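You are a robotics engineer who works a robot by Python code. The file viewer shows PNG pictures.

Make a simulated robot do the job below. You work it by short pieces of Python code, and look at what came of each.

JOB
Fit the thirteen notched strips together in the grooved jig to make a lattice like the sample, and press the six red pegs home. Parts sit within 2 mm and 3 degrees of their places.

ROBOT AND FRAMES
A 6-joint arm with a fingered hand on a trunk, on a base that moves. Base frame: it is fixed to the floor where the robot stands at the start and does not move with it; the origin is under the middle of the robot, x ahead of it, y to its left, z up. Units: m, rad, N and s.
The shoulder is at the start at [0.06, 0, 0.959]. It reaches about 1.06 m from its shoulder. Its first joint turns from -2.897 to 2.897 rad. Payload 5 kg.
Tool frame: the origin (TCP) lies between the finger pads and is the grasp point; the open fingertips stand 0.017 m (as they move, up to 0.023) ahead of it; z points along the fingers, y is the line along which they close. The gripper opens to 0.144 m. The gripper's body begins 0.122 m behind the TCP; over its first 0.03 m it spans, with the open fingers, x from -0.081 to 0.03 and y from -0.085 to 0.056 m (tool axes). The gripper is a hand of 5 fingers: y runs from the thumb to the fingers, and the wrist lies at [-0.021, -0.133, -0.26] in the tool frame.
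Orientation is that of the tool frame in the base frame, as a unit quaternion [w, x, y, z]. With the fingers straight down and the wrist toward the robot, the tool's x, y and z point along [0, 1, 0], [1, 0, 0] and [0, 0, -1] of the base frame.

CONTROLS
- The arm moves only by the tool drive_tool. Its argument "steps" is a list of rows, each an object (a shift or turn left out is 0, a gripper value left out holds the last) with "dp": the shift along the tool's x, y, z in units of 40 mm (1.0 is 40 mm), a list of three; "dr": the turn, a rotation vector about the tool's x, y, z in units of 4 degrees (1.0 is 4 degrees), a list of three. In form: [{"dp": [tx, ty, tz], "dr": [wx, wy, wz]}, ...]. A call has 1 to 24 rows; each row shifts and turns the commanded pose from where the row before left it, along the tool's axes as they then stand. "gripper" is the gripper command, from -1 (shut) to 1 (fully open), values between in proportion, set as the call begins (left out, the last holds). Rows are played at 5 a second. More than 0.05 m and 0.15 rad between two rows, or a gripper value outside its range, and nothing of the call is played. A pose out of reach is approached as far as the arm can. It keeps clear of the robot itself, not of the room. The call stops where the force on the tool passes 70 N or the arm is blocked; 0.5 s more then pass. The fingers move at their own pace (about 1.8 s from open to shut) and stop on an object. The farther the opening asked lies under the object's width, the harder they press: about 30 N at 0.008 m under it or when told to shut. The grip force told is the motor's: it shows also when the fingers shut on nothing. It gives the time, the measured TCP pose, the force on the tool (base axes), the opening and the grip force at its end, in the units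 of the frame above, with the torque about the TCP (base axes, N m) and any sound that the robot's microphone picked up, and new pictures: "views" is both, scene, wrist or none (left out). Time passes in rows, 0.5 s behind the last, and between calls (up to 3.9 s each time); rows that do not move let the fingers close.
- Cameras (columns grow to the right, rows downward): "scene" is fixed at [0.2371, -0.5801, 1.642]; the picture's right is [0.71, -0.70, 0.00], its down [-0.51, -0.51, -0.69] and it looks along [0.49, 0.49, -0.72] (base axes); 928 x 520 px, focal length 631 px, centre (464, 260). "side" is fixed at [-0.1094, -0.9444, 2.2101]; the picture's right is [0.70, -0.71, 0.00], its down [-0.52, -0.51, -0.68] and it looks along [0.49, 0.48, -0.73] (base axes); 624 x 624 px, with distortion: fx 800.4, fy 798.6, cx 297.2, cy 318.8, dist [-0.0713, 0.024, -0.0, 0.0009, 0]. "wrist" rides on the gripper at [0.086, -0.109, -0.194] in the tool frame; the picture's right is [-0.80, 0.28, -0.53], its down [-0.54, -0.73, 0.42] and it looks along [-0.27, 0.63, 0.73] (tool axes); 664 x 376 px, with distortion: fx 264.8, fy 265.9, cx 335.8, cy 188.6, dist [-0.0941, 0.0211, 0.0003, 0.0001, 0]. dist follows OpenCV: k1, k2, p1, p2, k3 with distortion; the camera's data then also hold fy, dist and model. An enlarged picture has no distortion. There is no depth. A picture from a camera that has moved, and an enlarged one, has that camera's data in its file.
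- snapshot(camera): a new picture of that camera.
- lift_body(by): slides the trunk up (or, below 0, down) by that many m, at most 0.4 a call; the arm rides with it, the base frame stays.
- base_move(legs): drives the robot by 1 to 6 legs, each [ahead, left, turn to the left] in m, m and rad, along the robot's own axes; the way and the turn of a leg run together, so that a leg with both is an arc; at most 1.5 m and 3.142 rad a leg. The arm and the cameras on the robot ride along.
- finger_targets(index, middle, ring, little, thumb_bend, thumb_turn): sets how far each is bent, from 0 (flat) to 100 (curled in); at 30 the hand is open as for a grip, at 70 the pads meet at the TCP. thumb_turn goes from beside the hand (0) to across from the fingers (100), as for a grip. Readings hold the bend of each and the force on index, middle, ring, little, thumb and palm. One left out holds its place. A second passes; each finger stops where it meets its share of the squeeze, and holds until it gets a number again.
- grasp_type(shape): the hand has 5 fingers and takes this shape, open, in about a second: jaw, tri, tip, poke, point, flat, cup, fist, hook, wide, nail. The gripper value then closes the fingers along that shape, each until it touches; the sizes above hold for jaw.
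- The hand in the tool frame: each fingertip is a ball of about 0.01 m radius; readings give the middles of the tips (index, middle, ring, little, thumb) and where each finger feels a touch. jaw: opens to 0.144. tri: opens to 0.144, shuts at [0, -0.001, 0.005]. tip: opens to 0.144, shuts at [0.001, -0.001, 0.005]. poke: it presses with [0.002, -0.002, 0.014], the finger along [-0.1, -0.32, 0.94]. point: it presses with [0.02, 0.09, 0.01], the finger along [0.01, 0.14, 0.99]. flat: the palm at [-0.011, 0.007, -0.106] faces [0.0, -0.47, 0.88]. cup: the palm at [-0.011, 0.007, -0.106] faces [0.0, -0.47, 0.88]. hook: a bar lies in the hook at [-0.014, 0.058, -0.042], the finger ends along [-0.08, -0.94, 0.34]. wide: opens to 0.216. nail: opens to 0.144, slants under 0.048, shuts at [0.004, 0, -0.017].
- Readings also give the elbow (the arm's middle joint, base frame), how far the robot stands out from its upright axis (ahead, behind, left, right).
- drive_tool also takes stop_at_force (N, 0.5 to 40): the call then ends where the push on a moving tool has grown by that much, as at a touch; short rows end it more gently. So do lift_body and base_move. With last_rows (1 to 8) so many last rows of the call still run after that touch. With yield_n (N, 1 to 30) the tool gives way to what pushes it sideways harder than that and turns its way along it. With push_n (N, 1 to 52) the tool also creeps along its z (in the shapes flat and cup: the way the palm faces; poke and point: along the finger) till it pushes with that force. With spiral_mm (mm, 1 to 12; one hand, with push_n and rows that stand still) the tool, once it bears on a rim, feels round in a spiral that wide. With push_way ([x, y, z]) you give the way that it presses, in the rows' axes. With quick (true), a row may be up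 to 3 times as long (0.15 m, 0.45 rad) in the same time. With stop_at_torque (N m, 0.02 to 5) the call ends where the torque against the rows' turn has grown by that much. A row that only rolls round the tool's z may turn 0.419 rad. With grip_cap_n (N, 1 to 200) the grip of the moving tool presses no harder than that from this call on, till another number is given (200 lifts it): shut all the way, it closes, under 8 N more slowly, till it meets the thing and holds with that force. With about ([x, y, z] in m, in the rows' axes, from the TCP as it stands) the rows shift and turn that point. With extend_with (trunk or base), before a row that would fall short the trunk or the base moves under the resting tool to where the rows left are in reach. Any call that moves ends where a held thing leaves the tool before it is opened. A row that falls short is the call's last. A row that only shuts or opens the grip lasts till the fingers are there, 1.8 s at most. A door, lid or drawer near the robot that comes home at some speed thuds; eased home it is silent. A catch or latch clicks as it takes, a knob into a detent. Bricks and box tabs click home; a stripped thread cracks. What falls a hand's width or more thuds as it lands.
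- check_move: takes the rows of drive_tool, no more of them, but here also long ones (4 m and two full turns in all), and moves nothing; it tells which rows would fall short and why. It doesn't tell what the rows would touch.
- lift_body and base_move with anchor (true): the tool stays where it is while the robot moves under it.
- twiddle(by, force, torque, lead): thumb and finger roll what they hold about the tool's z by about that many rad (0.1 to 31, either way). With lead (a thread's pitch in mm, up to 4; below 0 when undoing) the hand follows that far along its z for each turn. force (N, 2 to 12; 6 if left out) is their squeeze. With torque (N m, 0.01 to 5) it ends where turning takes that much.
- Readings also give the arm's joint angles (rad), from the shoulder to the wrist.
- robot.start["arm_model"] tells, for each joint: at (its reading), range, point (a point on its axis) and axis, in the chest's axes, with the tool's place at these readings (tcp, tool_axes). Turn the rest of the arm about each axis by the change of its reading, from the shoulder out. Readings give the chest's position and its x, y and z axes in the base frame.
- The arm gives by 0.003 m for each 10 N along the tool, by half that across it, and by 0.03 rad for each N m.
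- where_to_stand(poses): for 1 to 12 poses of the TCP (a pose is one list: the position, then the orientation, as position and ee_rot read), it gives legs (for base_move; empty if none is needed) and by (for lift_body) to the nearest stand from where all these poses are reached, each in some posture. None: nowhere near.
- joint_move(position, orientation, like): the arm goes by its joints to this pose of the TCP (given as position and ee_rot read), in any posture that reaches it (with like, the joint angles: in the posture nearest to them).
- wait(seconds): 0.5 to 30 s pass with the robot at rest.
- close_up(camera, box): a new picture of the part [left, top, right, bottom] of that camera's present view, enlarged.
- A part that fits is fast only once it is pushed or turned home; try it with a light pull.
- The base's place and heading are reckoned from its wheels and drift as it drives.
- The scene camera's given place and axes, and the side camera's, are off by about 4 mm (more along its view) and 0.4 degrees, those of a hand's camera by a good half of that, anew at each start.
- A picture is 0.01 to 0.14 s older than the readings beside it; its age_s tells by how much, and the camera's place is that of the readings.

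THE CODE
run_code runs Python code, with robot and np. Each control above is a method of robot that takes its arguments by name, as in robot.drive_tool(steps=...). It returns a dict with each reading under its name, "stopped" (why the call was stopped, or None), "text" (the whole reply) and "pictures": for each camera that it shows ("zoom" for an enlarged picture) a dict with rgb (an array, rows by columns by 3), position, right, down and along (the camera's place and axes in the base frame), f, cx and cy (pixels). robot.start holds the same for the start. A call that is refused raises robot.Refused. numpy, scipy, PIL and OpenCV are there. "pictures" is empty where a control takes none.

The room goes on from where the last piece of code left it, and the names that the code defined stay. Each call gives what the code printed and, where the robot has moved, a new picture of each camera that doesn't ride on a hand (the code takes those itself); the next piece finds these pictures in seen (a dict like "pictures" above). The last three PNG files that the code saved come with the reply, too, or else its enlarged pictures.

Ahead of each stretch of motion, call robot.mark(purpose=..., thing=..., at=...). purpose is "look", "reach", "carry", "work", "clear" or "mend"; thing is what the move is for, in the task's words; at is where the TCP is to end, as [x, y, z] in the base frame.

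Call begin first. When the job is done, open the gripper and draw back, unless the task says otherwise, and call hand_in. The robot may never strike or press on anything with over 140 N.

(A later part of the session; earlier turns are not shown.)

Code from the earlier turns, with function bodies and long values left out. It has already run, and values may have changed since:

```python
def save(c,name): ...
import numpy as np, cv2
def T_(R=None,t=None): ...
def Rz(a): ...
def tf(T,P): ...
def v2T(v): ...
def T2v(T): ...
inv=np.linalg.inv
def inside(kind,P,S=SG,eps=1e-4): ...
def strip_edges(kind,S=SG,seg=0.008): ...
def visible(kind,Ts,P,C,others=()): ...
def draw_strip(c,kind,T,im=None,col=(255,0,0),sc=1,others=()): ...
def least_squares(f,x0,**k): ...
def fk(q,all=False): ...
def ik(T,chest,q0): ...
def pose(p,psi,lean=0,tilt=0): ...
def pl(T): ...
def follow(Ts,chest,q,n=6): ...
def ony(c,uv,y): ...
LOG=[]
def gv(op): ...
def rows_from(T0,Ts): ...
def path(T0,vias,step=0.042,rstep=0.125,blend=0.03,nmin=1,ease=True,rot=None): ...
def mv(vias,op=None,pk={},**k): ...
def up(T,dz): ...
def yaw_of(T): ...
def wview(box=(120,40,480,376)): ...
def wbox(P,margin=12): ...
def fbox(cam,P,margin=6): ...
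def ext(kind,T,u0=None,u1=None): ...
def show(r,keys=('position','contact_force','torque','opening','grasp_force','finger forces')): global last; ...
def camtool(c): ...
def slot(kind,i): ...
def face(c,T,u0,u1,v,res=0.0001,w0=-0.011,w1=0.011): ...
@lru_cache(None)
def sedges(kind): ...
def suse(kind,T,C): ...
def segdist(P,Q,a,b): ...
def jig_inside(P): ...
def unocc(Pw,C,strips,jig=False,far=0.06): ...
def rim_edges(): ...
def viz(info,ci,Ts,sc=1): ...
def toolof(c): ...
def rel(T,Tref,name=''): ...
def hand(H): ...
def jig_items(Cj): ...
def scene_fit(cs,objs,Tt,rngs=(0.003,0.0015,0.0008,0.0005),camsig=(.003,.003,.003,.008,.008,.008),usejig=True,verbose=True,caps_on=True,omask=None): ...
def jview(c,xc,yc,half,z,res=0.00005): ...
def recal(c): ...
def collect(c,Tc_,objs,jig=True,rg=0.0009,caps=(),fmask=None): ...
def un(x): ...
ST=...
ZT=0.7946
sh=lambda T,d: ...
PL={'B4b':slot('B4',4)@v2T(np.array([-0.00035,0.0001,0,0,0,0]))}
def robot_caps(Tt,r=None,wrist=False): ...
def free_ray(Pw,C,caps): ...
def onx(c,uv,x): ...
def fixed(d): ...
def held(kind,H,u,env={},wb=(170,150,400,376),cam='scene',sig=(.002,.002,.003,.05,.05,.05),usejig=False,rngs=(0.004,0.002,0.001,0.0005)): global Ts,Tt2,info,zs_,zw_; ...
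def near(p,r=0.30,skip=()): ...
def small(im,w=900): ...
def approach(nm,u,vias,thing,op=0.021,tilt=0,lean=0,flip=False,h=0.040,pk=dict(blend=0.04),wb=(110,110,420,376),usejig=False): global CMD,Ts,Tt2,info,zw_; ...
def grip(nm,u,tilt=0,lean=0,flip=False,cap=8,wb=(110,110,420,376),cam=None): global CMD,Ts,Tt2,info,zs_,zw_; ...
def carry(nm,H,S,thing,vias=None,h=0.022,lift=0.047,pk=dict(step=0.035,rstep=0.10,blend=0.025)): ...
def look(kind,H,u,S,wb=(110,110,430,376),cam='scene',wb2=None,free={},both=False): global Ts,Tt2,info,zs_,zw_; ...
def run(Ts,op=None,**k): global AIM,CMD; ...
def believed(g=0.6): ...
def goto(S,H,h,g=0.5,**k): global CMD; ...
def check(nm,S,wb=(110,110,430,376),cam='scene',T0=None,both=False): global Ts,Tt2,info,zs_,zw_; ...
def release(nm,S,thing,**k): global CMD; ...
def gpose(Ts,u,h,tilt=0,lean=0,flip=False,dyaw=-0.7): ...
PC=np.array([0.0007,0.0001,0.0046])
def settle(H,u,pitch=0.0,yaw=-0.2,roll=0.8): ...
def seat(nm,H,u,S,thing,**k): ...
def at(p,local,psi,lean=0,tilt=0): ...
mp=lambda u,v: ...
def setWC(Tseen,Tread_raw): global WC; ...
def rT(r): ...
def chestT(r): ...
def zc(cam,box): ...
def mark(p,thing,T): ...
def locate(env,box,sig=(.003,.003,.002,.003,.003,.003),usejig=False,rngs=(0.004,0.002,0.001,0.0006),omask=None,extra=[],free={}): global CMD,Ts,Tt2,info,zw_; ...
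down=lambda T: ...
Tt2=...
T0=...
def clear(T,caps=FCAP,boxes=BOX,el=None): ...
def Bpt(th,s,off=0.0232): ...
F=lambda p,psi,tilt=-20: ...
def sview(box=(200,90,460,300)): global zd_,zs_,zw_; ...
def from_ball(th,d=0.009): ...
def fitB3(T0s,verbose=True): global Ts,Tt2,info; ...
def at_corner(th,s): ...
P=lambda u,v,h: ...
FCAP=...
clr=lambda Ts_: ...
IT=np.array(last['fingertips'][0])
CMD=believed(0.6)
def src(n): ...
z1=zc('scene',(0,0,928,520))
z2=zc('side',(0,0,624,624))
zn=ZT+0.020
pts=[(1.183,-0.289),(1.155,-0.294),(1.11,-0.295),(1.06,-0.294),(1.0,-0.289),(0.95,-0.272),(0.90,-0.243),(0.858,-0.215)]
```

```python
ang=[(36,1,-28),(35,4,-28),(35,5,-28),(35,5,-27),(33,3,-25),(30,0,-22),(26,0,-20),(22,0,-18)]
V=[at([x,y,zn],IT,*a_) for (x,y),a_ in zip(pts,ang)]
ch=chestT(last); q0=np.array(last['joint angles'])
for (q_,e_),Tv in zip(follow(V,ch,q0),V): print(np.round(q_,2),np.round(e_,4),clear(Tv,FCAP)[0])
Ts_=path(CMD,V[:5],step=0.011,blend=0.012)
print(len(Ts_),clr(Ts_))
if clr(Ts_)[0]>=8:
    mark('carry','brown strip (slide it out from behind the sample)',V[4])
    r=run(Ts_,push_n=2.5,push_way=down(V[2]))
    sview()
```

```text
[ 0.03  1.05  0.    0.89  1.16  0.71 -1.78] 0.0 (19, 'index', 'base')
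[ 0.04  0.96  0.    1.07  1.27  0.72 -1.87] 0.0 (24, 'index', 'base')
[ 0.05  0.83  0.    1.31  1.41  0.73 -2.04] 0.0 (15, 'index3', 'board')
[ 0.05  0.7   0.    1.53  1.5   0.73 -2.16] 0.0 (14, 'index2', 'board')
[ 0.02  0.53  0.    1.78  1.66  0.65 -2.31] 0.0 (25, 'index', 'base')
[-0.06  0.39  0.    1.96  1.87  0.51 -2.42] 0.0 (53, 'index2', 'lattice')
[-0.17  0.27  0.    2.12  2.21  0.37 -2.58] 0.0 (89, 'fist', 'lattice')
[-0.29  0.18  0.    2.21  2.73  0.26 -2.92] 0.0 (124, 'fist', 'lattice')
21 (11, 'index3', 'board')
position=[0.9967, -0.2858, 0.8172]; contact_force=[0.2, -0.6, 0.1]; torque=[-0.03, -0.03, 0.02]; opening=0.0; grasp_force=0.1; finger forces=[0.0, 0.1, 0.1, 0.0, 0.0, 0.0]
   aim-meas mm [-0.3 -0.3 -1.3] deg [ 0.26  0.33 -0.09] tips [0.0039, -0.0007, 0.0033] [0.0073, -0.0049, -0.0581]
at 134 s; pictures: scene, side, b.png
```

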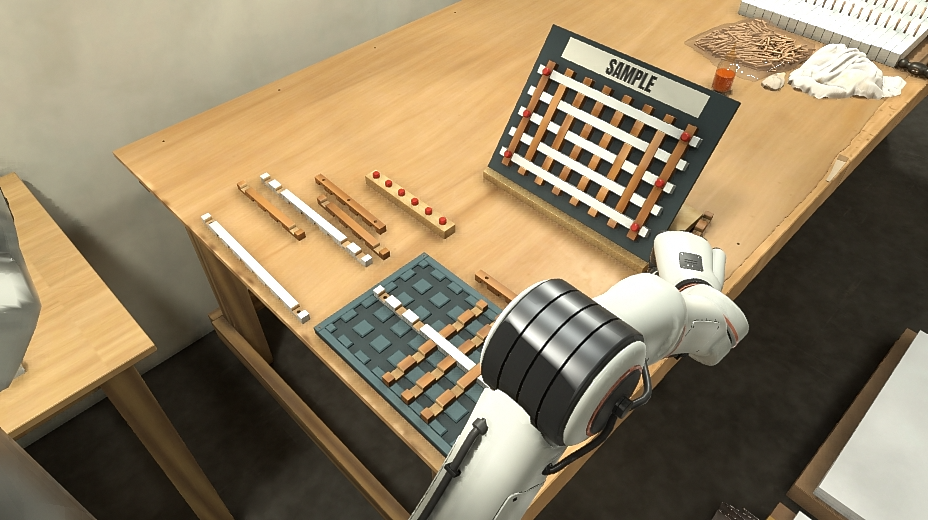

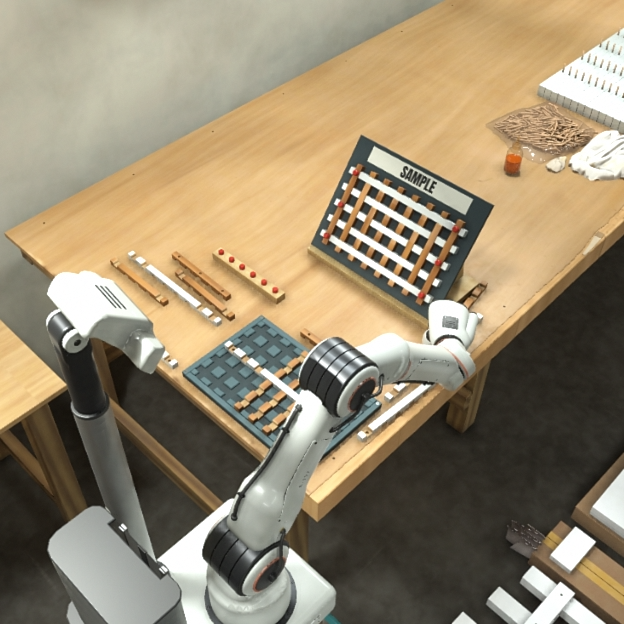

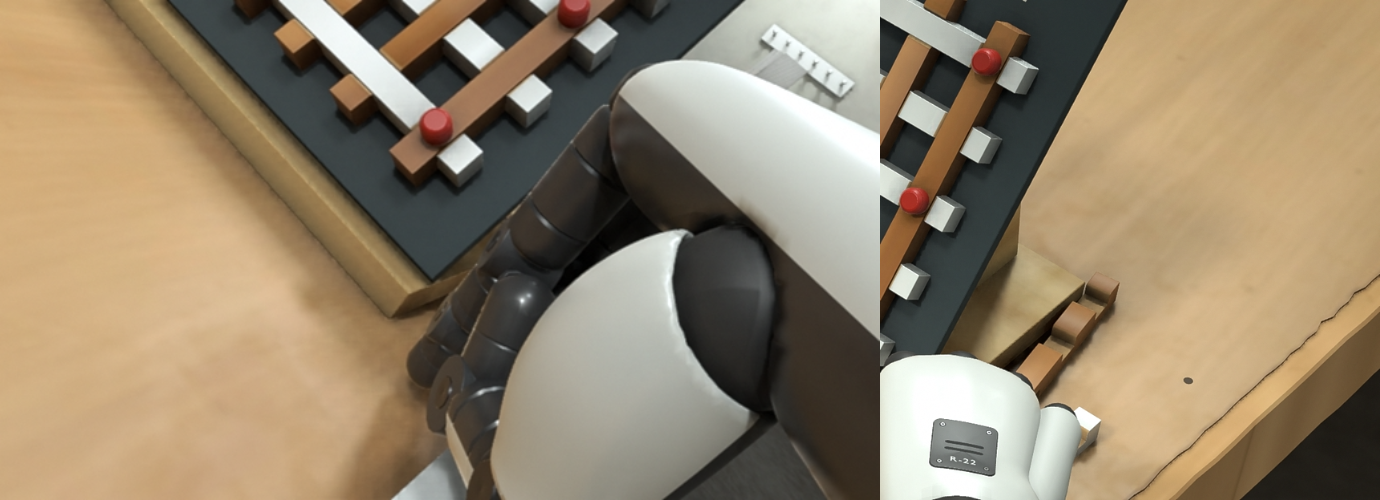

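```python
zd_=zc('side',(420,250,520,350)); zs_=zc('scene',(620,180,770,300)); zw_=zc('wrist',(200,130,460,340))
save(np.hstack([cv2.resize(zs_['rgb'],(875,700)),cv2.resize(zd_['rgb'],(700,700))]),'a.png')
fitB3([T_(Rz(np.radians(yw)),[x,y,ZT+0.008]) for x,y,yw in [(1.15,-0.282,8),(1.16,-0.282,8),(1.14,-0.282,8),(1.15,-0.28,5),(1.16,-0.28,5),(1.15,-0.285,11)]])
print(ST['B3b'])
```

```text
inliers (34, 45) strip [ 1.1396 -0.2793  0.8026] turned 81.1 tip [ 1.0015 -0.2882  0.8146] tip in strip [-137.8   12.6   12. ] corner in strip [95.5  8.6]
[[ 0.9879 -0.1548  0.      1.1396]
 [ 0.1548  0.9879  0.     -0.2793]
 [ 0.      0.      1.      0.8026]
 [ 0.      0.      0.      1.    ]]
at 134 s; pictures: a.png, b.png
```

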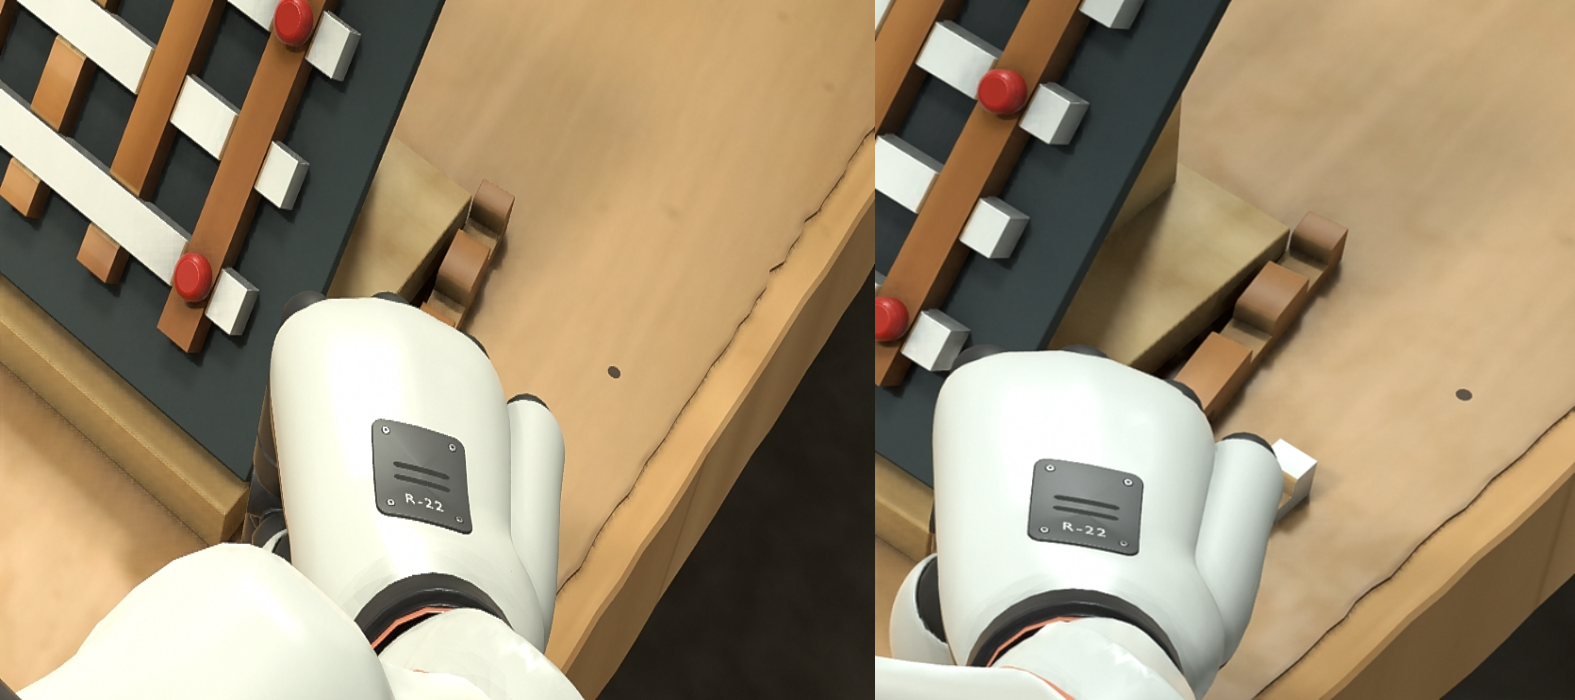

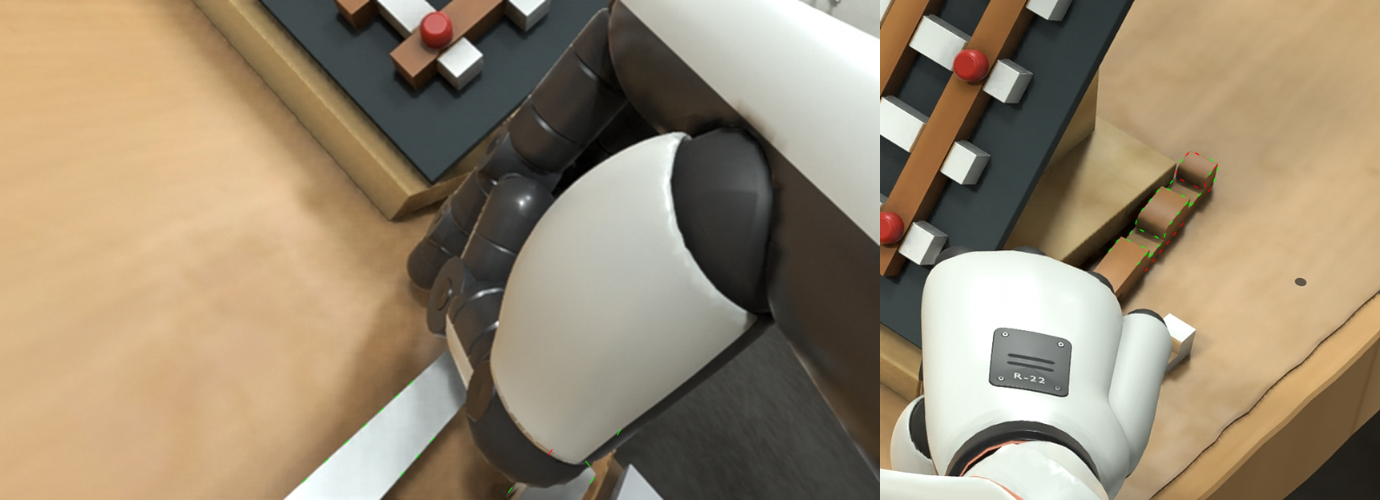

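```python
za=zc('side',(468,275,496,303)); zb=zc('scene',(685,203,725,243))
print(za['rgb'].shape,zb['rgb'].shape)
def g_(im,ga=0.7): return (255*(im/255.)**ga).astype(np.uint8)
save(np.hstack([g_(cv2.resize(zb['rgb'],(700,700),interpolation=cv2.INTER_CUBIC)),g_(cv2.resize(za['rgb'],(700,700),interpolation=cv2.INTER_CUBIC))]),'a.png')
print(last['text'])
```

```text
(624, 624, 3) (520, 928, 3)
clock: 134.5
position: [0.9967, -0.2858, 0.8172]
ee_rot: [0.084, 0.471, 0.854, 0.203]
contact_force: [0.2, -0.6, 0.1]
torque: [-0.03, -0.03, 0.02]
opening: 0.0
grasp_force: 0.1
shape: poke
bend: [71.0, 93.0, 95.0, 96.0, 100.0, 100.0]
finger forces: [0.0, 0.1, 0.1, 0.0, 0.0, 0.0]
fingertips: [[0.0039, -0.0007, 0.0033], [-0.0135, -0.005, -0.0666], [-0.0362, -0.0104, -0.0789], [-0.053, -0.0122, -0.0879], [0.0073, -0.0049, -0.0581]]
joint angles: [0.019, 0.531, 0.0, 1.778, 1.679, 0.648, -2.321]
elbow: [0.4903, -0.4324, 1.2427]
joints allow a turn about the tool's z of: [0.524, -1.571]
trunk travel left (down, up): [-0.368, 0.222]
robot x, y, heading: [0.2154, -0.4243, 0.0]
stands out: [0.835, 0.319, 0.319, 0.319]
chest position: [0.2165, -0.4276, 0.9579]
chest axes: [[1.0, 0.003, -0.0014], [-0.003, 1.0, -0.0005], [0.0014, 0.0005, 1.0]]
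at 134 s; pictures: a.png
```

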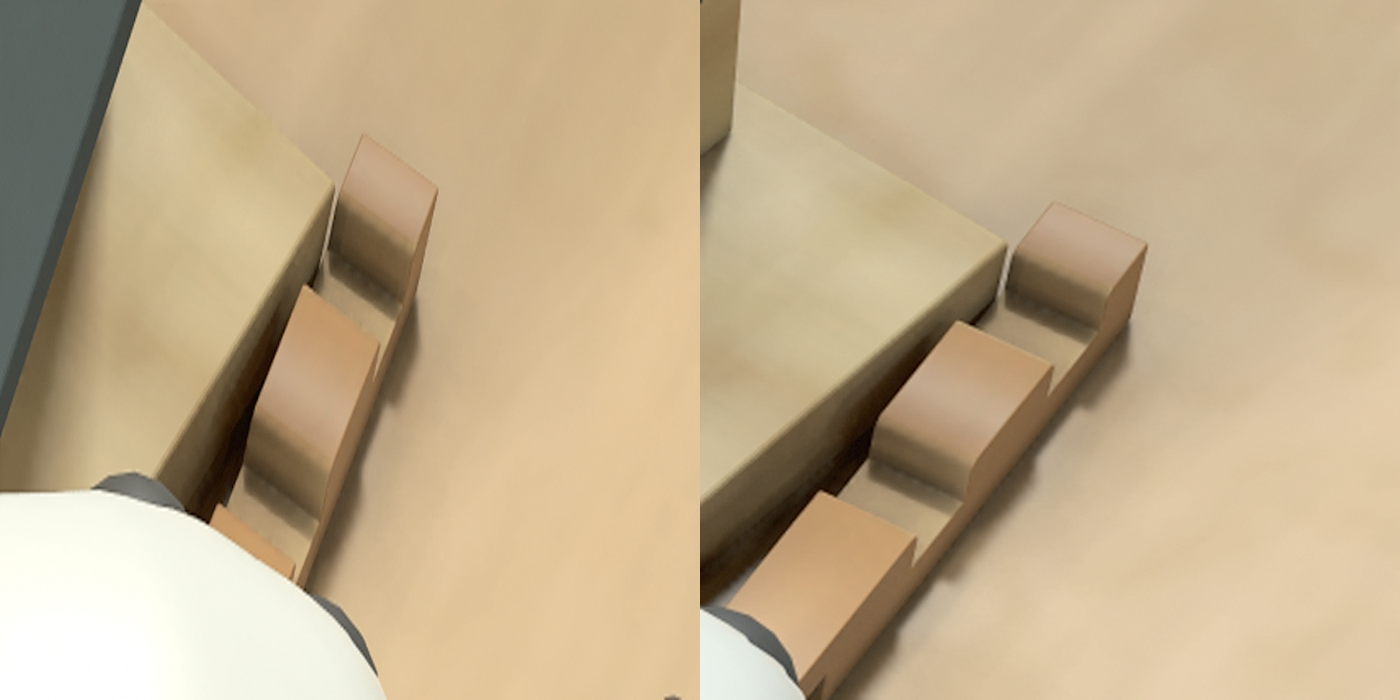

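```python
ch=chestT(last); q0=np.array(last['joint angles'])
pn=tf(ST['B3b'],[-0.088,0,0]); print(pn)
pts2=[(1.0,-0.289),(0.95,-0.272),(0.90,-0.243),(0.858,-0.215)]
for ang2 in ([(36,3,-24),(38,2,-20),(42,0,-16),(46,0,-12)],[(36,3,-25),(38,2,-23),(42,0,-20),(48,0,-17)],[(34,3,-26),(34,3,-24),(34,3,-22),(34,3,-20)]):
    V=[at([pn[0],pn[1],zn],IT,35,5,-26)]+[at([x,y,zn],IT,*a_) for (x,y),a_ in zip(pts2,ang2)]
    Tg=at([0.918,-0.239,ZT+0.04],PC,68); Tp=at([0.67,-0.071,ZT+0.05],PC,90)
    for (q_,e_),Tv in zip(follow(V+[Tg,Tp],ch,q0),V+[Tg,Tp]): print(np.round(q_,2),np.round(e_,4),clear(Tv,FCAP)[0])
    print()
print([ (j['range']) for j in robot.start['arm_model']['joints']] if isinstance(robot.start['arm_model'],dict) and 'joints' in robot.start['arm_model'] else robot.start['arm_model'])
```

```text
[ 1.0527 -0.2929  0.8026]
[ 0.05  0.68  0.    1.54  1.48  0.72 -2.14] 0.0 (13, 'index2', 'board')
[ 0.04  0.55  0.    1.73  1.52  0.7  -2.23] 0.0 (25, 'index', 'base')
[-0.    0.44  0.    1.86  1.46  0.65 -2.17] 0.0 (52, 'fist', 'lattice')
[-0.07  0.35  0.    1.96  1.37  0.59 -2.1 ] 0.0 (76, 'fist', 'lattice')
[-0.14  0.28  0.    2.01  1.21  0.57 -1.95] 0.0 (94, 'fist', 'lattice')
[-0.1   0.56  0.    1.44  0.42  1.1  -1.76] 0.0 (38, 'fist', 'lattice')
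[-0.5   0.19  0.    1.95  0.54  0.97 -1.83] 0.0 (273, 'fist', 'lattice')

[ 0.05  0.68  0.    1.54  1.48  0.72 -2.14] 0.0 (13, 'index2', 'board')
[ 0.04  0.55  0.    1.74  1.56  0.71 -2.28] 0.0 (25, 'index', 'base')
[ 0.01  0.44  0.    1.89  1.58  0.69 -2.32] 0.0 (55, 'index2', 'lattice')
[-0.05  0.34  0.    2.    1.54  0.65 -2.31] 0.0 (80, 'fist', 'lattice')
[-0.1   0.29  0.    2.05  1.39  0.66 -2.22] 0.0 (98, 'fist', 'lattice')
[-0.1   0.56  0.    1.44  0.42  1.1  -1.76] 0.0 (38, 'fist', 'lattice')
[-0.5   0.19  0.    1.95  0.54  0.97 -1.83] 0.0 (273, 'fist', 'lattice')

[ 0.05  0.68  0.    1.54  1.48  0.72 -2.14] 0.0 (13, 'index2', 'board')
[ 0.03  0.54  0.    1.78  1.66  0.69 -2.34] 0.0 (25, 'index', 'base')
[-0.01  0.43  0.    1.93  1.72  0.65 -2.38] 0.0 (55, 'index2', 'lattice')
[-0.08  0.32  0.    2.07  1.82  0.58 -2.41] 0.0 (86, 'fist', 'lattice')
[-0.16  0.23  0.    2.17  1.91  0.51 -2.41] 0.0 (113, 'fist', 'lattice')
[-0.1   0.56  0.    1.44  0.42  1.1  -1.76] 0.0 (38, 'fist', 'lattice')
[-0.5   0.19  0.    1.95  0.54  0.97 -1.83] 0.0 (273, 'fist', 'lattice')

{'at': [1.13586, -0.11502, 0.0, 1.78041, 0.19234, 1.46695, -1.69541], 'range': [[-2.86234, 2.86234], [-1.46608, 2.05949], [0.0, 0.0], [0.03491, 2.56563], [-2.86234, 2.86234], [-2.86234, 2.86234], [-3.00197, 3.00197]], 'point': [[0.0599, 0.0003, -0.1714], [0.0599, 0.0004, 0.0003], [0.0547, 0.0115, 0.1057], [0.0591, 0.0021, 0.3561], [0.1157, -0.1198, 0.3828], [0.2327, -0.3717, 0.3566], [0.2749, -0.3717, 0.3007]], 'axis': [[0.0001, -0.0004, -1.0], [0.9069, 0.4213, -0.0001], [0.0, 0.0, 0.0], [0.9069, 0.4213, -0.0001], [0.4194, -0.9029, -0.0939], [0.9872, -0.1076, 0.1178], [0.6019, -0.0004, -0.7986]], 'slides': [False, False, False, False, False, False, False], 'tcp': [0.3661, -0.3505, 0.0964], 'tool_axes': [[0.0001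, 1.0, -0.0005], [1.0, -0.0001, 0.0001], [0.0001, -0.0005, -1.0]]}
at 134 s; pictures: none, as the robot has not moved
```

```python
Tn=at([pn[0],pn[1],zn],IT,35,5,-26)
mark('mend','brown strip (finger back into its notch)',Tn)
Ts_=path(CMD,[up(sh(CMD,[0.004,0,0]),0.012) if False else up(CMD,0.012),up(Tn,0.0115),up(Tn,0.008)],step=0.02,blend=0.008)
print(len(Ts_),clr(Ts_))
r=run(Ts_)
sview((220,130,430,300))
fitB3([ST['B3b'],ST['B3b']@v2T([0,0.002,0,0,0,-0.02]),ST['B3b']@v2T([0,-0.002,0,0,0,0.02])])
```

```text
6 (13, 'index2', 'board')
position=[1.0482, -0.2904, 0.8266]; contact_force=[0.2, 0.4, 0.5]; torque=[0.04, 0.0, 0.0]; opening=0.0; grasp_force=0.1; finger forces=[0.1, 0.1, 0.1, 0.0, 0.0, 0.1]
   aim-meas mm [-0.6  0.3  0.7] deg [-0.19  0.12 -0.03] tips [0.0039, -0.0007, 0.0033] [0.0073, -0.0049, -0.0581]
inliers (23, 29) strip [ 1.1395 -0.2794  0.8026] turned 81.1 tip [ 1.0517 -0.2925  0.8243] tip in strip [-88.8   0.6  21.7] corner in strip [95.5  8.7]
at 136 s; pictures: scene, side, b.png
```

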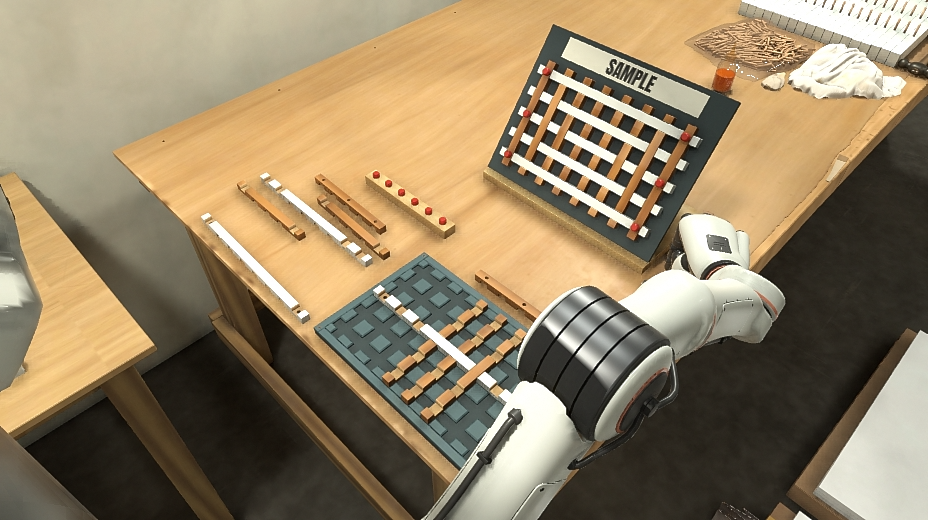

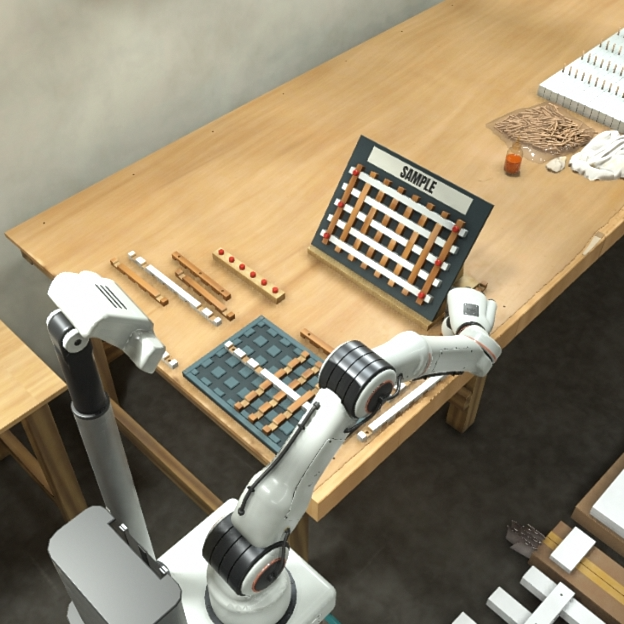

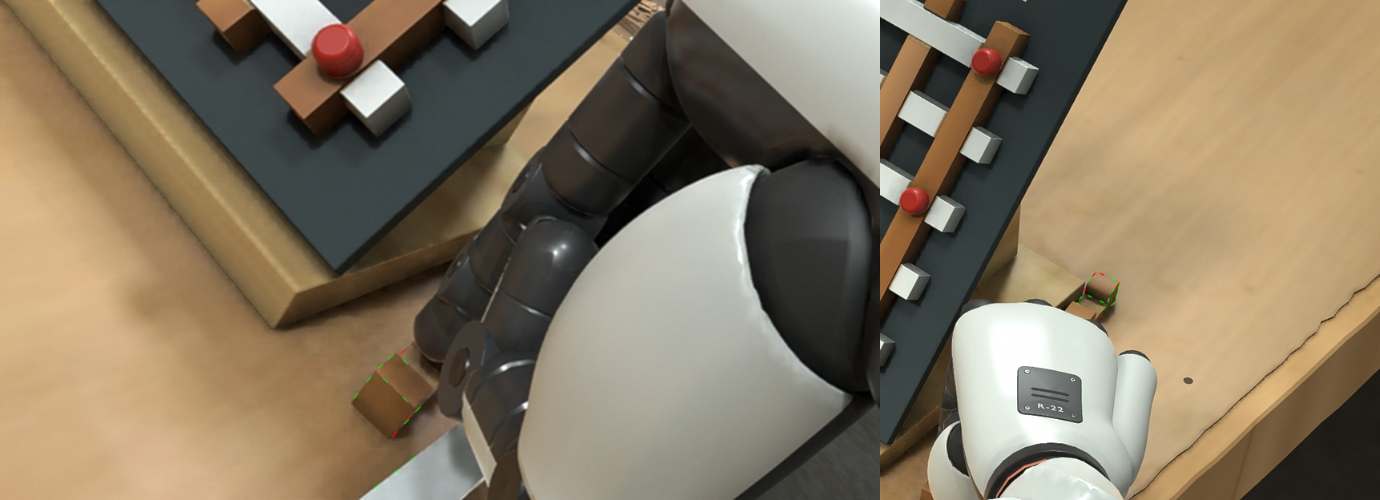

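```python
Tn=up(CMD,-0.0125); Tn[:3,3]+=[0.0005,-0.0005,0]
r=run(path(CMD,[Tn],step=0.0025,ease=False),stop_at_force=1.5)
ztip=tf(rT(r),r['fingertips'][0])[2]; print('tip height',(ztip-ZT)*1e3, 'IT height',(tf(CMD,IT)[2]-ZT)*1e3)
if 0.017<ztip-ZT<0.0225:
    zn2=tf(CMD,IT)[2]
    ang2=[(36,3,-25),(37,2,-23),(39,0,-21),(42,0,-19)]
    V=[at([x,y,zn2],IT,*a_) for (x,y),a_ in zip(pts2,ang2)]
    Ts_=path(CMD,V,step=0.012,blend=0.02); print(len(Ts_),clr(Ts_))
    mark('carry','brown strip (slide it out from behind the sample)',V[-1])
    r=run(Ts_)
    sview((150,130,430,340))
```

```text
STOP: stopped in row 4: the force on the tool changed by as much as was asked; the commanded pos; position=[1.0502, -0.2922, 0.8238]; contact_force=[-0.3, -0.3, 0.9]; torque=[0.03, 0.0, 0.01]; opening=0.0; grasp_force=0.0; finger forces=[0.9, 0.0, 0.0, 0.0, 0.1, 0.0]
    touch : [[-0.0041, 0.0057, 0.0149], None, None, None, None]
   aim-meas mm [ 1.1 -4.7  8.6] deg [ 0.1  -0.05 -0.01] tips [0.0032, 0.001, 0.0052] [0.008, -0.0039, -0.0585]
tip height 25.251286361021474 IT height 25.718690878167138
at 138 s; pictures: scene, side
```

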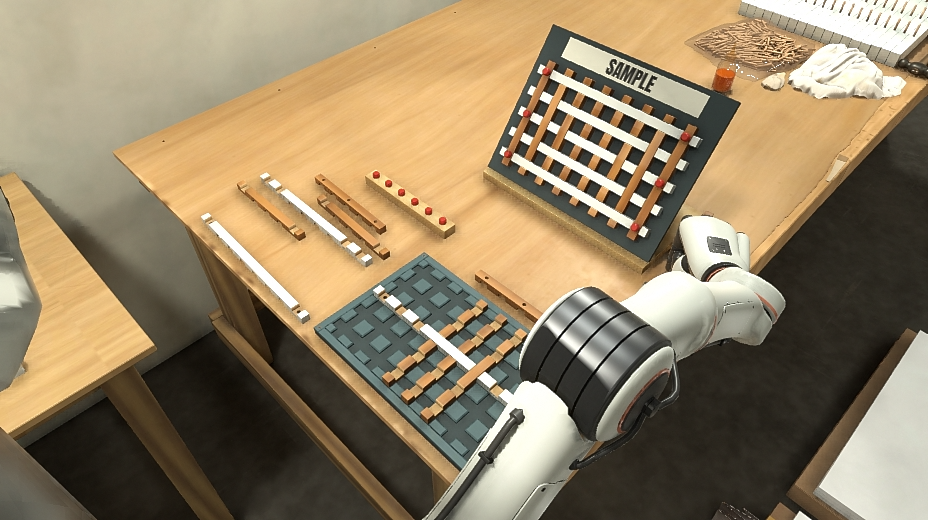

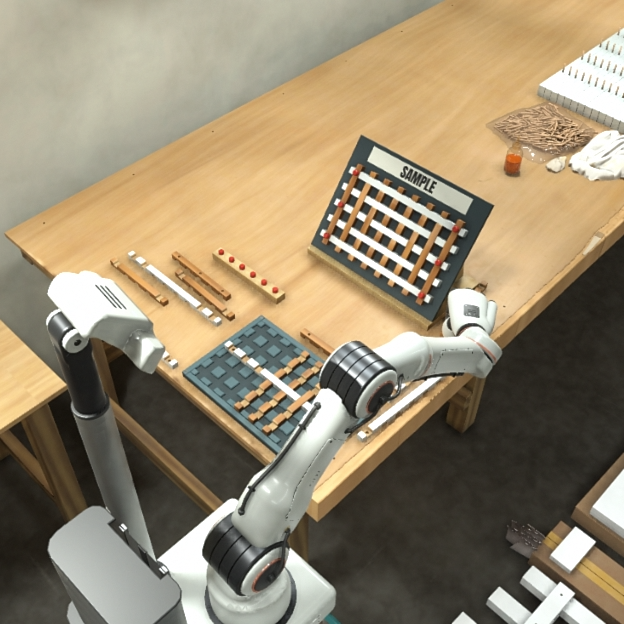

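```python
sview((250,180,380,280))
fitB3([ST['B3b'],ST['B3b']@v2T([0.002,0.0,0,0,0,0]),ST['B3b']@v2T([-0.002,0.0,0,0,0,0])])
Ti=inv(ST['B3b'])@Tt2
print('touch in strip',tf(Ti,last['touch'][0])*1e3,'tip',tf(Ti,last['fingertips'][0])*1e3)
for L_ in LOG[-14:]:
    print(L_['clock'],L_['position'],L_['contact_force'],L_['finger forces'][0],L_['fingertips'][0],L_.get('touch',[None])[0],L_['shape'])
save(zw_['rgb'],'a.png')
```

```text
inliers (27, 30) strip [ 1.1397 -0.2796  0.8026] turned 81.0 tip [ 1.0561 -0.2928  0.8185] tip in strip [-84.6   0.   15.9] corner in strip [95.5  8.7]
touch in strip [-74.0748  -2.3224   8.6308] tip [-84.6007   0.0084  15.9276]
103.2 [0.738, -0.3813, 0.7758] [-0.3, 1.0, -0.4] 0.4 [0.0086, 0.1051, -0.0073] None fingers
108.0 [1.2026, -0.3106, 0.7899] [0.0, -0.5, -0.1] 0.0 [0.0088, 0.1058, -0.0077] None fingers
112.1 [1.1541, -0.3527, 0.7674] [-0.4, -0.2, 0.3] 0.2 [0.0098, 0.1069, -0.0103] None fingers
115.0 [1.1241, -0.3457, 0.7752] [-0.2, 0.4, -0.2] 0.2 [0.0114, 0.1084, -0.0152] None fingers
117.1 [1.1383, -0.3331, 0.8127] [0.5, 0.5, 0.8] 0.0 [0.0114, 0.1084, -0.0152] None fingers
119.4 [1.1402, -0.3457, 0.7691] [-1.2, -0.1, 2.3] 1.5 [0.0118, 0.1108, -0.0172] [0.0133, 0.1192, -0.0101] fingers
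122.7 [0.995, -0.3682, 0.7671] [0.4, 0.1, -1.1] 0.1 [0.011, 0.1121, -0.0248] None fingers
124.5 [1.0655, -0.4004, 0.8741] [0.1, -0.4, 0.2] 0.1 [0.011, 0.1121, -0.0248] None fingers
125.4 [1.0653, -0.4009, 0.8745] [-0.3, 0.0, 0.7] 0.0 [0.0027, 0.0053, 0.0062] None poke
127.7 [1.1933, -0.2804, 0.8379] [1.1, 0.7, 1.1] 0.0 [0.0028, 0.0003, 0.0043] None poke
129.8 [1.1955, -0.2775, 0.8169] [-0.2, 0.4, 1.6] 4.8 [0.0036, 0.0014, 0.0042] [-0.0003, 0.0004, 0.0092] poke
134.5 [0.9967, -0.2858, 0.8172] [0.2, -0.6, 0.1] 0.0 [0.0039, -0.0007, 0.0033] None poke
136.2 [1.0482, -0.2904, 0.8266] [0.2, 0.4, 0.5] 0.1 [0.0039, -0.0007, 0.0033] None poke
137.6 [1.0502, -0.2922, 0.8238] [-0.3, -0.3, 0.9] 0.9 [0.0032, 0.001, 0.0052] [-0.0041, 0.0057, 0.0149] poke
at 138 s; pictures: b.png, a.png
```

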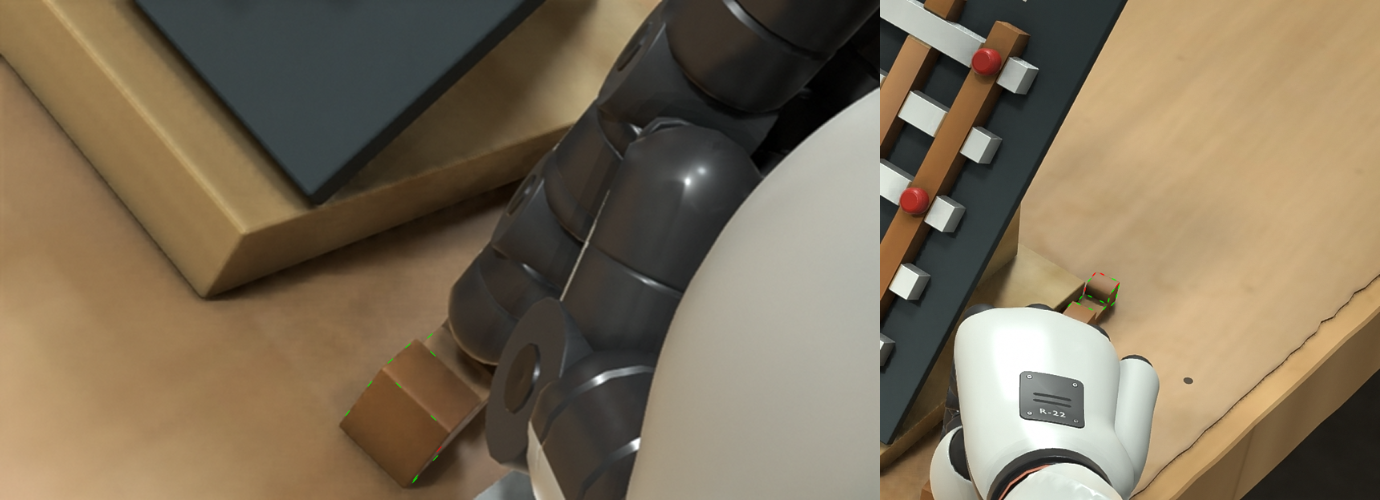

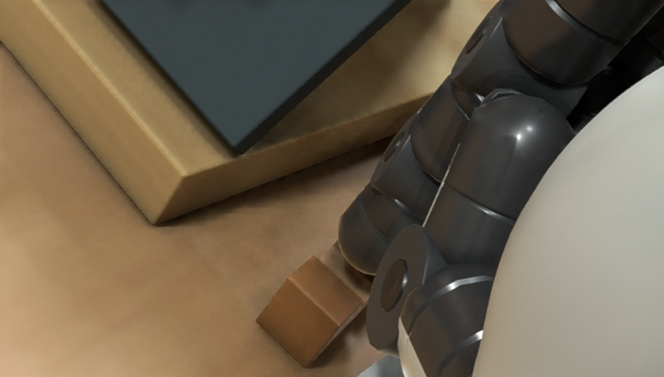

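```python
ux=ST['B3b'][:3,0]
Ta=up(CMD,0.0012); Ta[:3,3]-=ux*0.0035
Tb=up(CMD,0.0002); Tb[:3,3]-=ux*0.0065
Tn=up(Tb,-0.009)
mark('mend','brown strip (finger back into its notch)',up(Tb,-0.006))
r=run([Ta,Tb]+path(Tb,[Tn],step=0.0025,ease=False),stop_at_force=2)
ztip=tf(rT(r),r['fingertips'][0])[2]; print('tip height',(ztip-ZT)*1e3, 'IT height',(tf(CMD,IT)[2]-ZT)*1e3)
if 0.017<ztip-ZT<0.0225:
    zn2=tf(CMD,IT)[2]
    ang2=[(36,3,-25),(37,2,-23),(39,0,-21),(42,0,-19)]
    V=[at([x,y,zn2],IT,*a_) for (x,y),a_ in zip(pts2,ang2)]
    Ts_=path(CMD,V,step=0.012,blend=0.02); print(len(Ts_),clr(Ts_))
    mark('carry','brown strip (slide it out from behind the sample)',V[-1])
    r=run(Ts_)
sview((150,130,430,340))
```

```text
STOP: stopped in row 6: the force on the tool changed by as much as was asked; the commanded pos; position=[1.0434, -0.2922, 0.8194]; contact_force=[0.2, -0.2, -0.1]; torque=[-0.01, -0.03, 0.01]; opening=0.0; grasp_force=0.0; finger forces=[0.6, 0.1, 0.2, 0.1, 0.0, 0.1]
    touch : [[0.0032, -0.0041, 0.0094], None, None, None, None]
   aim-meas mm [-1.4 -2.1  3.7] deg [-0.16 -0.02 -0.12] tips [0.0031, -0.0004, 0.0037] [0.008, -0.0039, -0.0585]
tip height 21.578154091107304 IT height 21.31624521440667
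20 (14, 'index2', 'board')
position=[0.8549, -0.2129, 0.8194]; contact_force=[0.1, -0.6, 0.1]; torque=[-0.03, -0.02, -0.01]; opening=0.0; grasp_force=0.1; finger forces=[0.2, 0.1, 0.0, 0.0, 0.0, 0.0]
   aim-meas mm [ 0.5  0.5 -0.3] deg [ 0.07  0.13 -0.19] tips [0.0034, 0.001, 0.0049] [0.008, -0.0039, -0.0585]
at 144 s; pictures: scene, side, b.png
```

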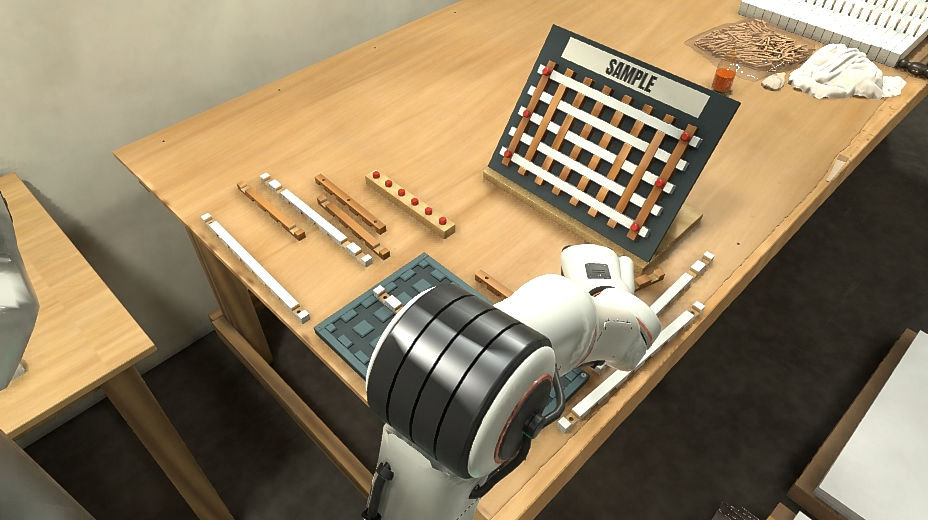

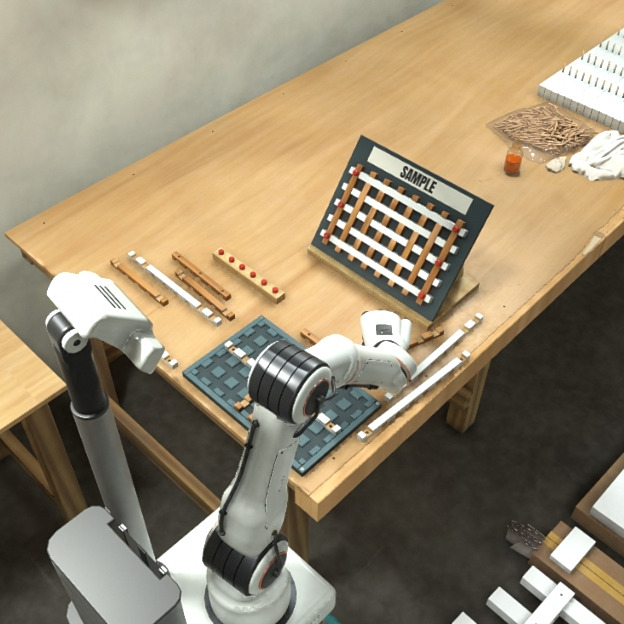

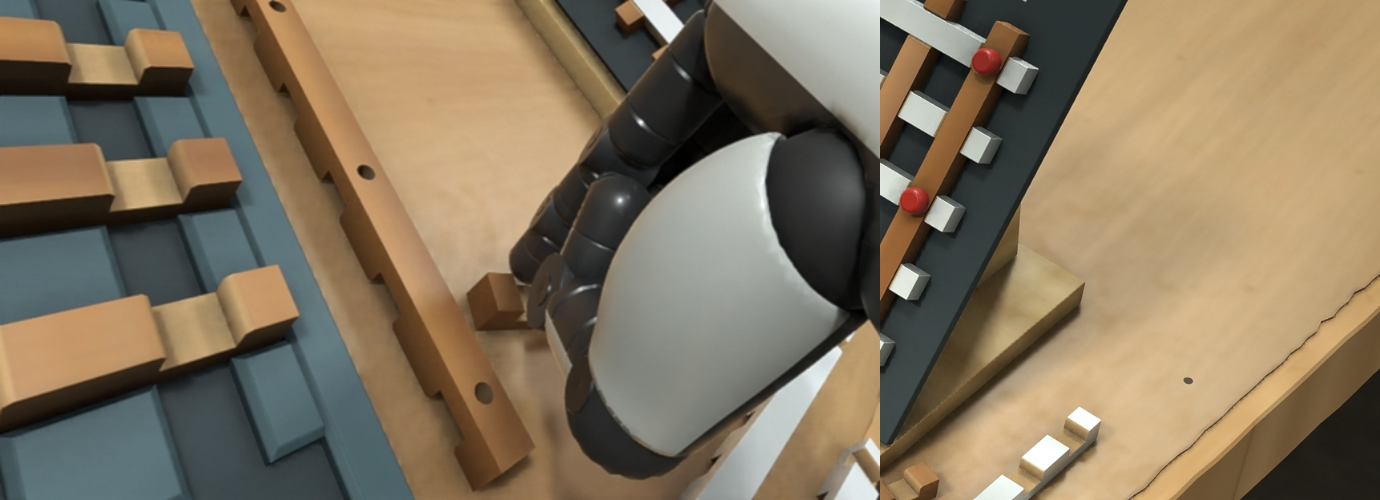

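```python
zw_=zc('wrist',(150,130,430,340)); zd_=zc('side',(380,300,490,410)); zs_=zc('scene',(600,230,740,330))
tip=tf(CMD,IT); best=None
def om(c,n,P):
    if n!='h': return np.ones(len(P),bool)
    if c['cam']=='wrist': return tf(inv(T0),P)[:,0]<-0.09
    return tf(inv(T0),P)[:,0]>0.075
for yw in (-19,-21,-23,-25):
  for dy in (-0.003,0.003):
    R_=Rz(np.radians(yw)); T0=T_(R_,np.r_[tip[:2],ZT+0.008]+R_@np.array([0.092,dy,0]))
    a_,b_,c_=scene_fit([zw_,zd_,zs_],{**fixed({n:ST[n] for n in('W2b','W1b','B1b')}),**fixed(PL),'h':('B3',T0,[.006,.006,0,0,0,.08],False)},toolof(zw_),camsig=(.002,.002,.0015,.003,.003,.003),rngs=(0.006,0.003,0.0015,0.0007),usejig=False,omask=om,verbose=False)
    sc=sum(int((np.abs(e)<0.0003).sum()) for o,e in zip(c_['obs'],c_['e']) if o[1]=='h'); n=sum(len(e) for o,e in zip(c_['obs'],c_['e']) if o[1]=='h')
    print(yw,dy,sc,n,b_['h'][:3,3],yaw_of(b_['h']))
    if best is None or sc>best[0]: best=(sc,n,a_,b_,c_)
_,_,Tt2,Ts,info=best
save(np.hstack([cv2.resize(viz(info,0,Ts,2),(880,500),interpolation=cv2.INTER_AREA),cv2.resize(viz(info,1,Ts),(500,500))]),'b.png'); save(viz(info,2,Ts),'a.png')
print(T2v(inv(rT(last))@Tt2))
```

```text
-19 -0.003 46 53 [ 0.9399 -0.2515  0.8026] -17.173716634830022
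-19 0.003 20 27 [ 0.9432 -0.2422  0.8026] -20.327039038943774
-21 -0.003 46 53 [ 0.9399 -0.2515  0.8026] -17.173734702854027
-21 0.003 24 42 [ 0.9424 -0.2444  0.8026] -21.500053857491807
-23 -0.003 14 24 [ 0.937  -0.2594  0.8026] -21.686218378365986
-23 0.003 24 42 [ 0.9424 -0.2444  0.8026] -21.500259224114508
-25 -0.003 12 22 [ 0.937  -0.2593  0.8026] -21.66398037904169
-25 0.003 10 15 [ 0.9406 -0.2522  0.8026] -25.945115312465845
[ 0.0002  0.0014 -0.0001 -0.0003  0.0042 -0.0021]
at 144 s; pictures: b.png, a.png
```

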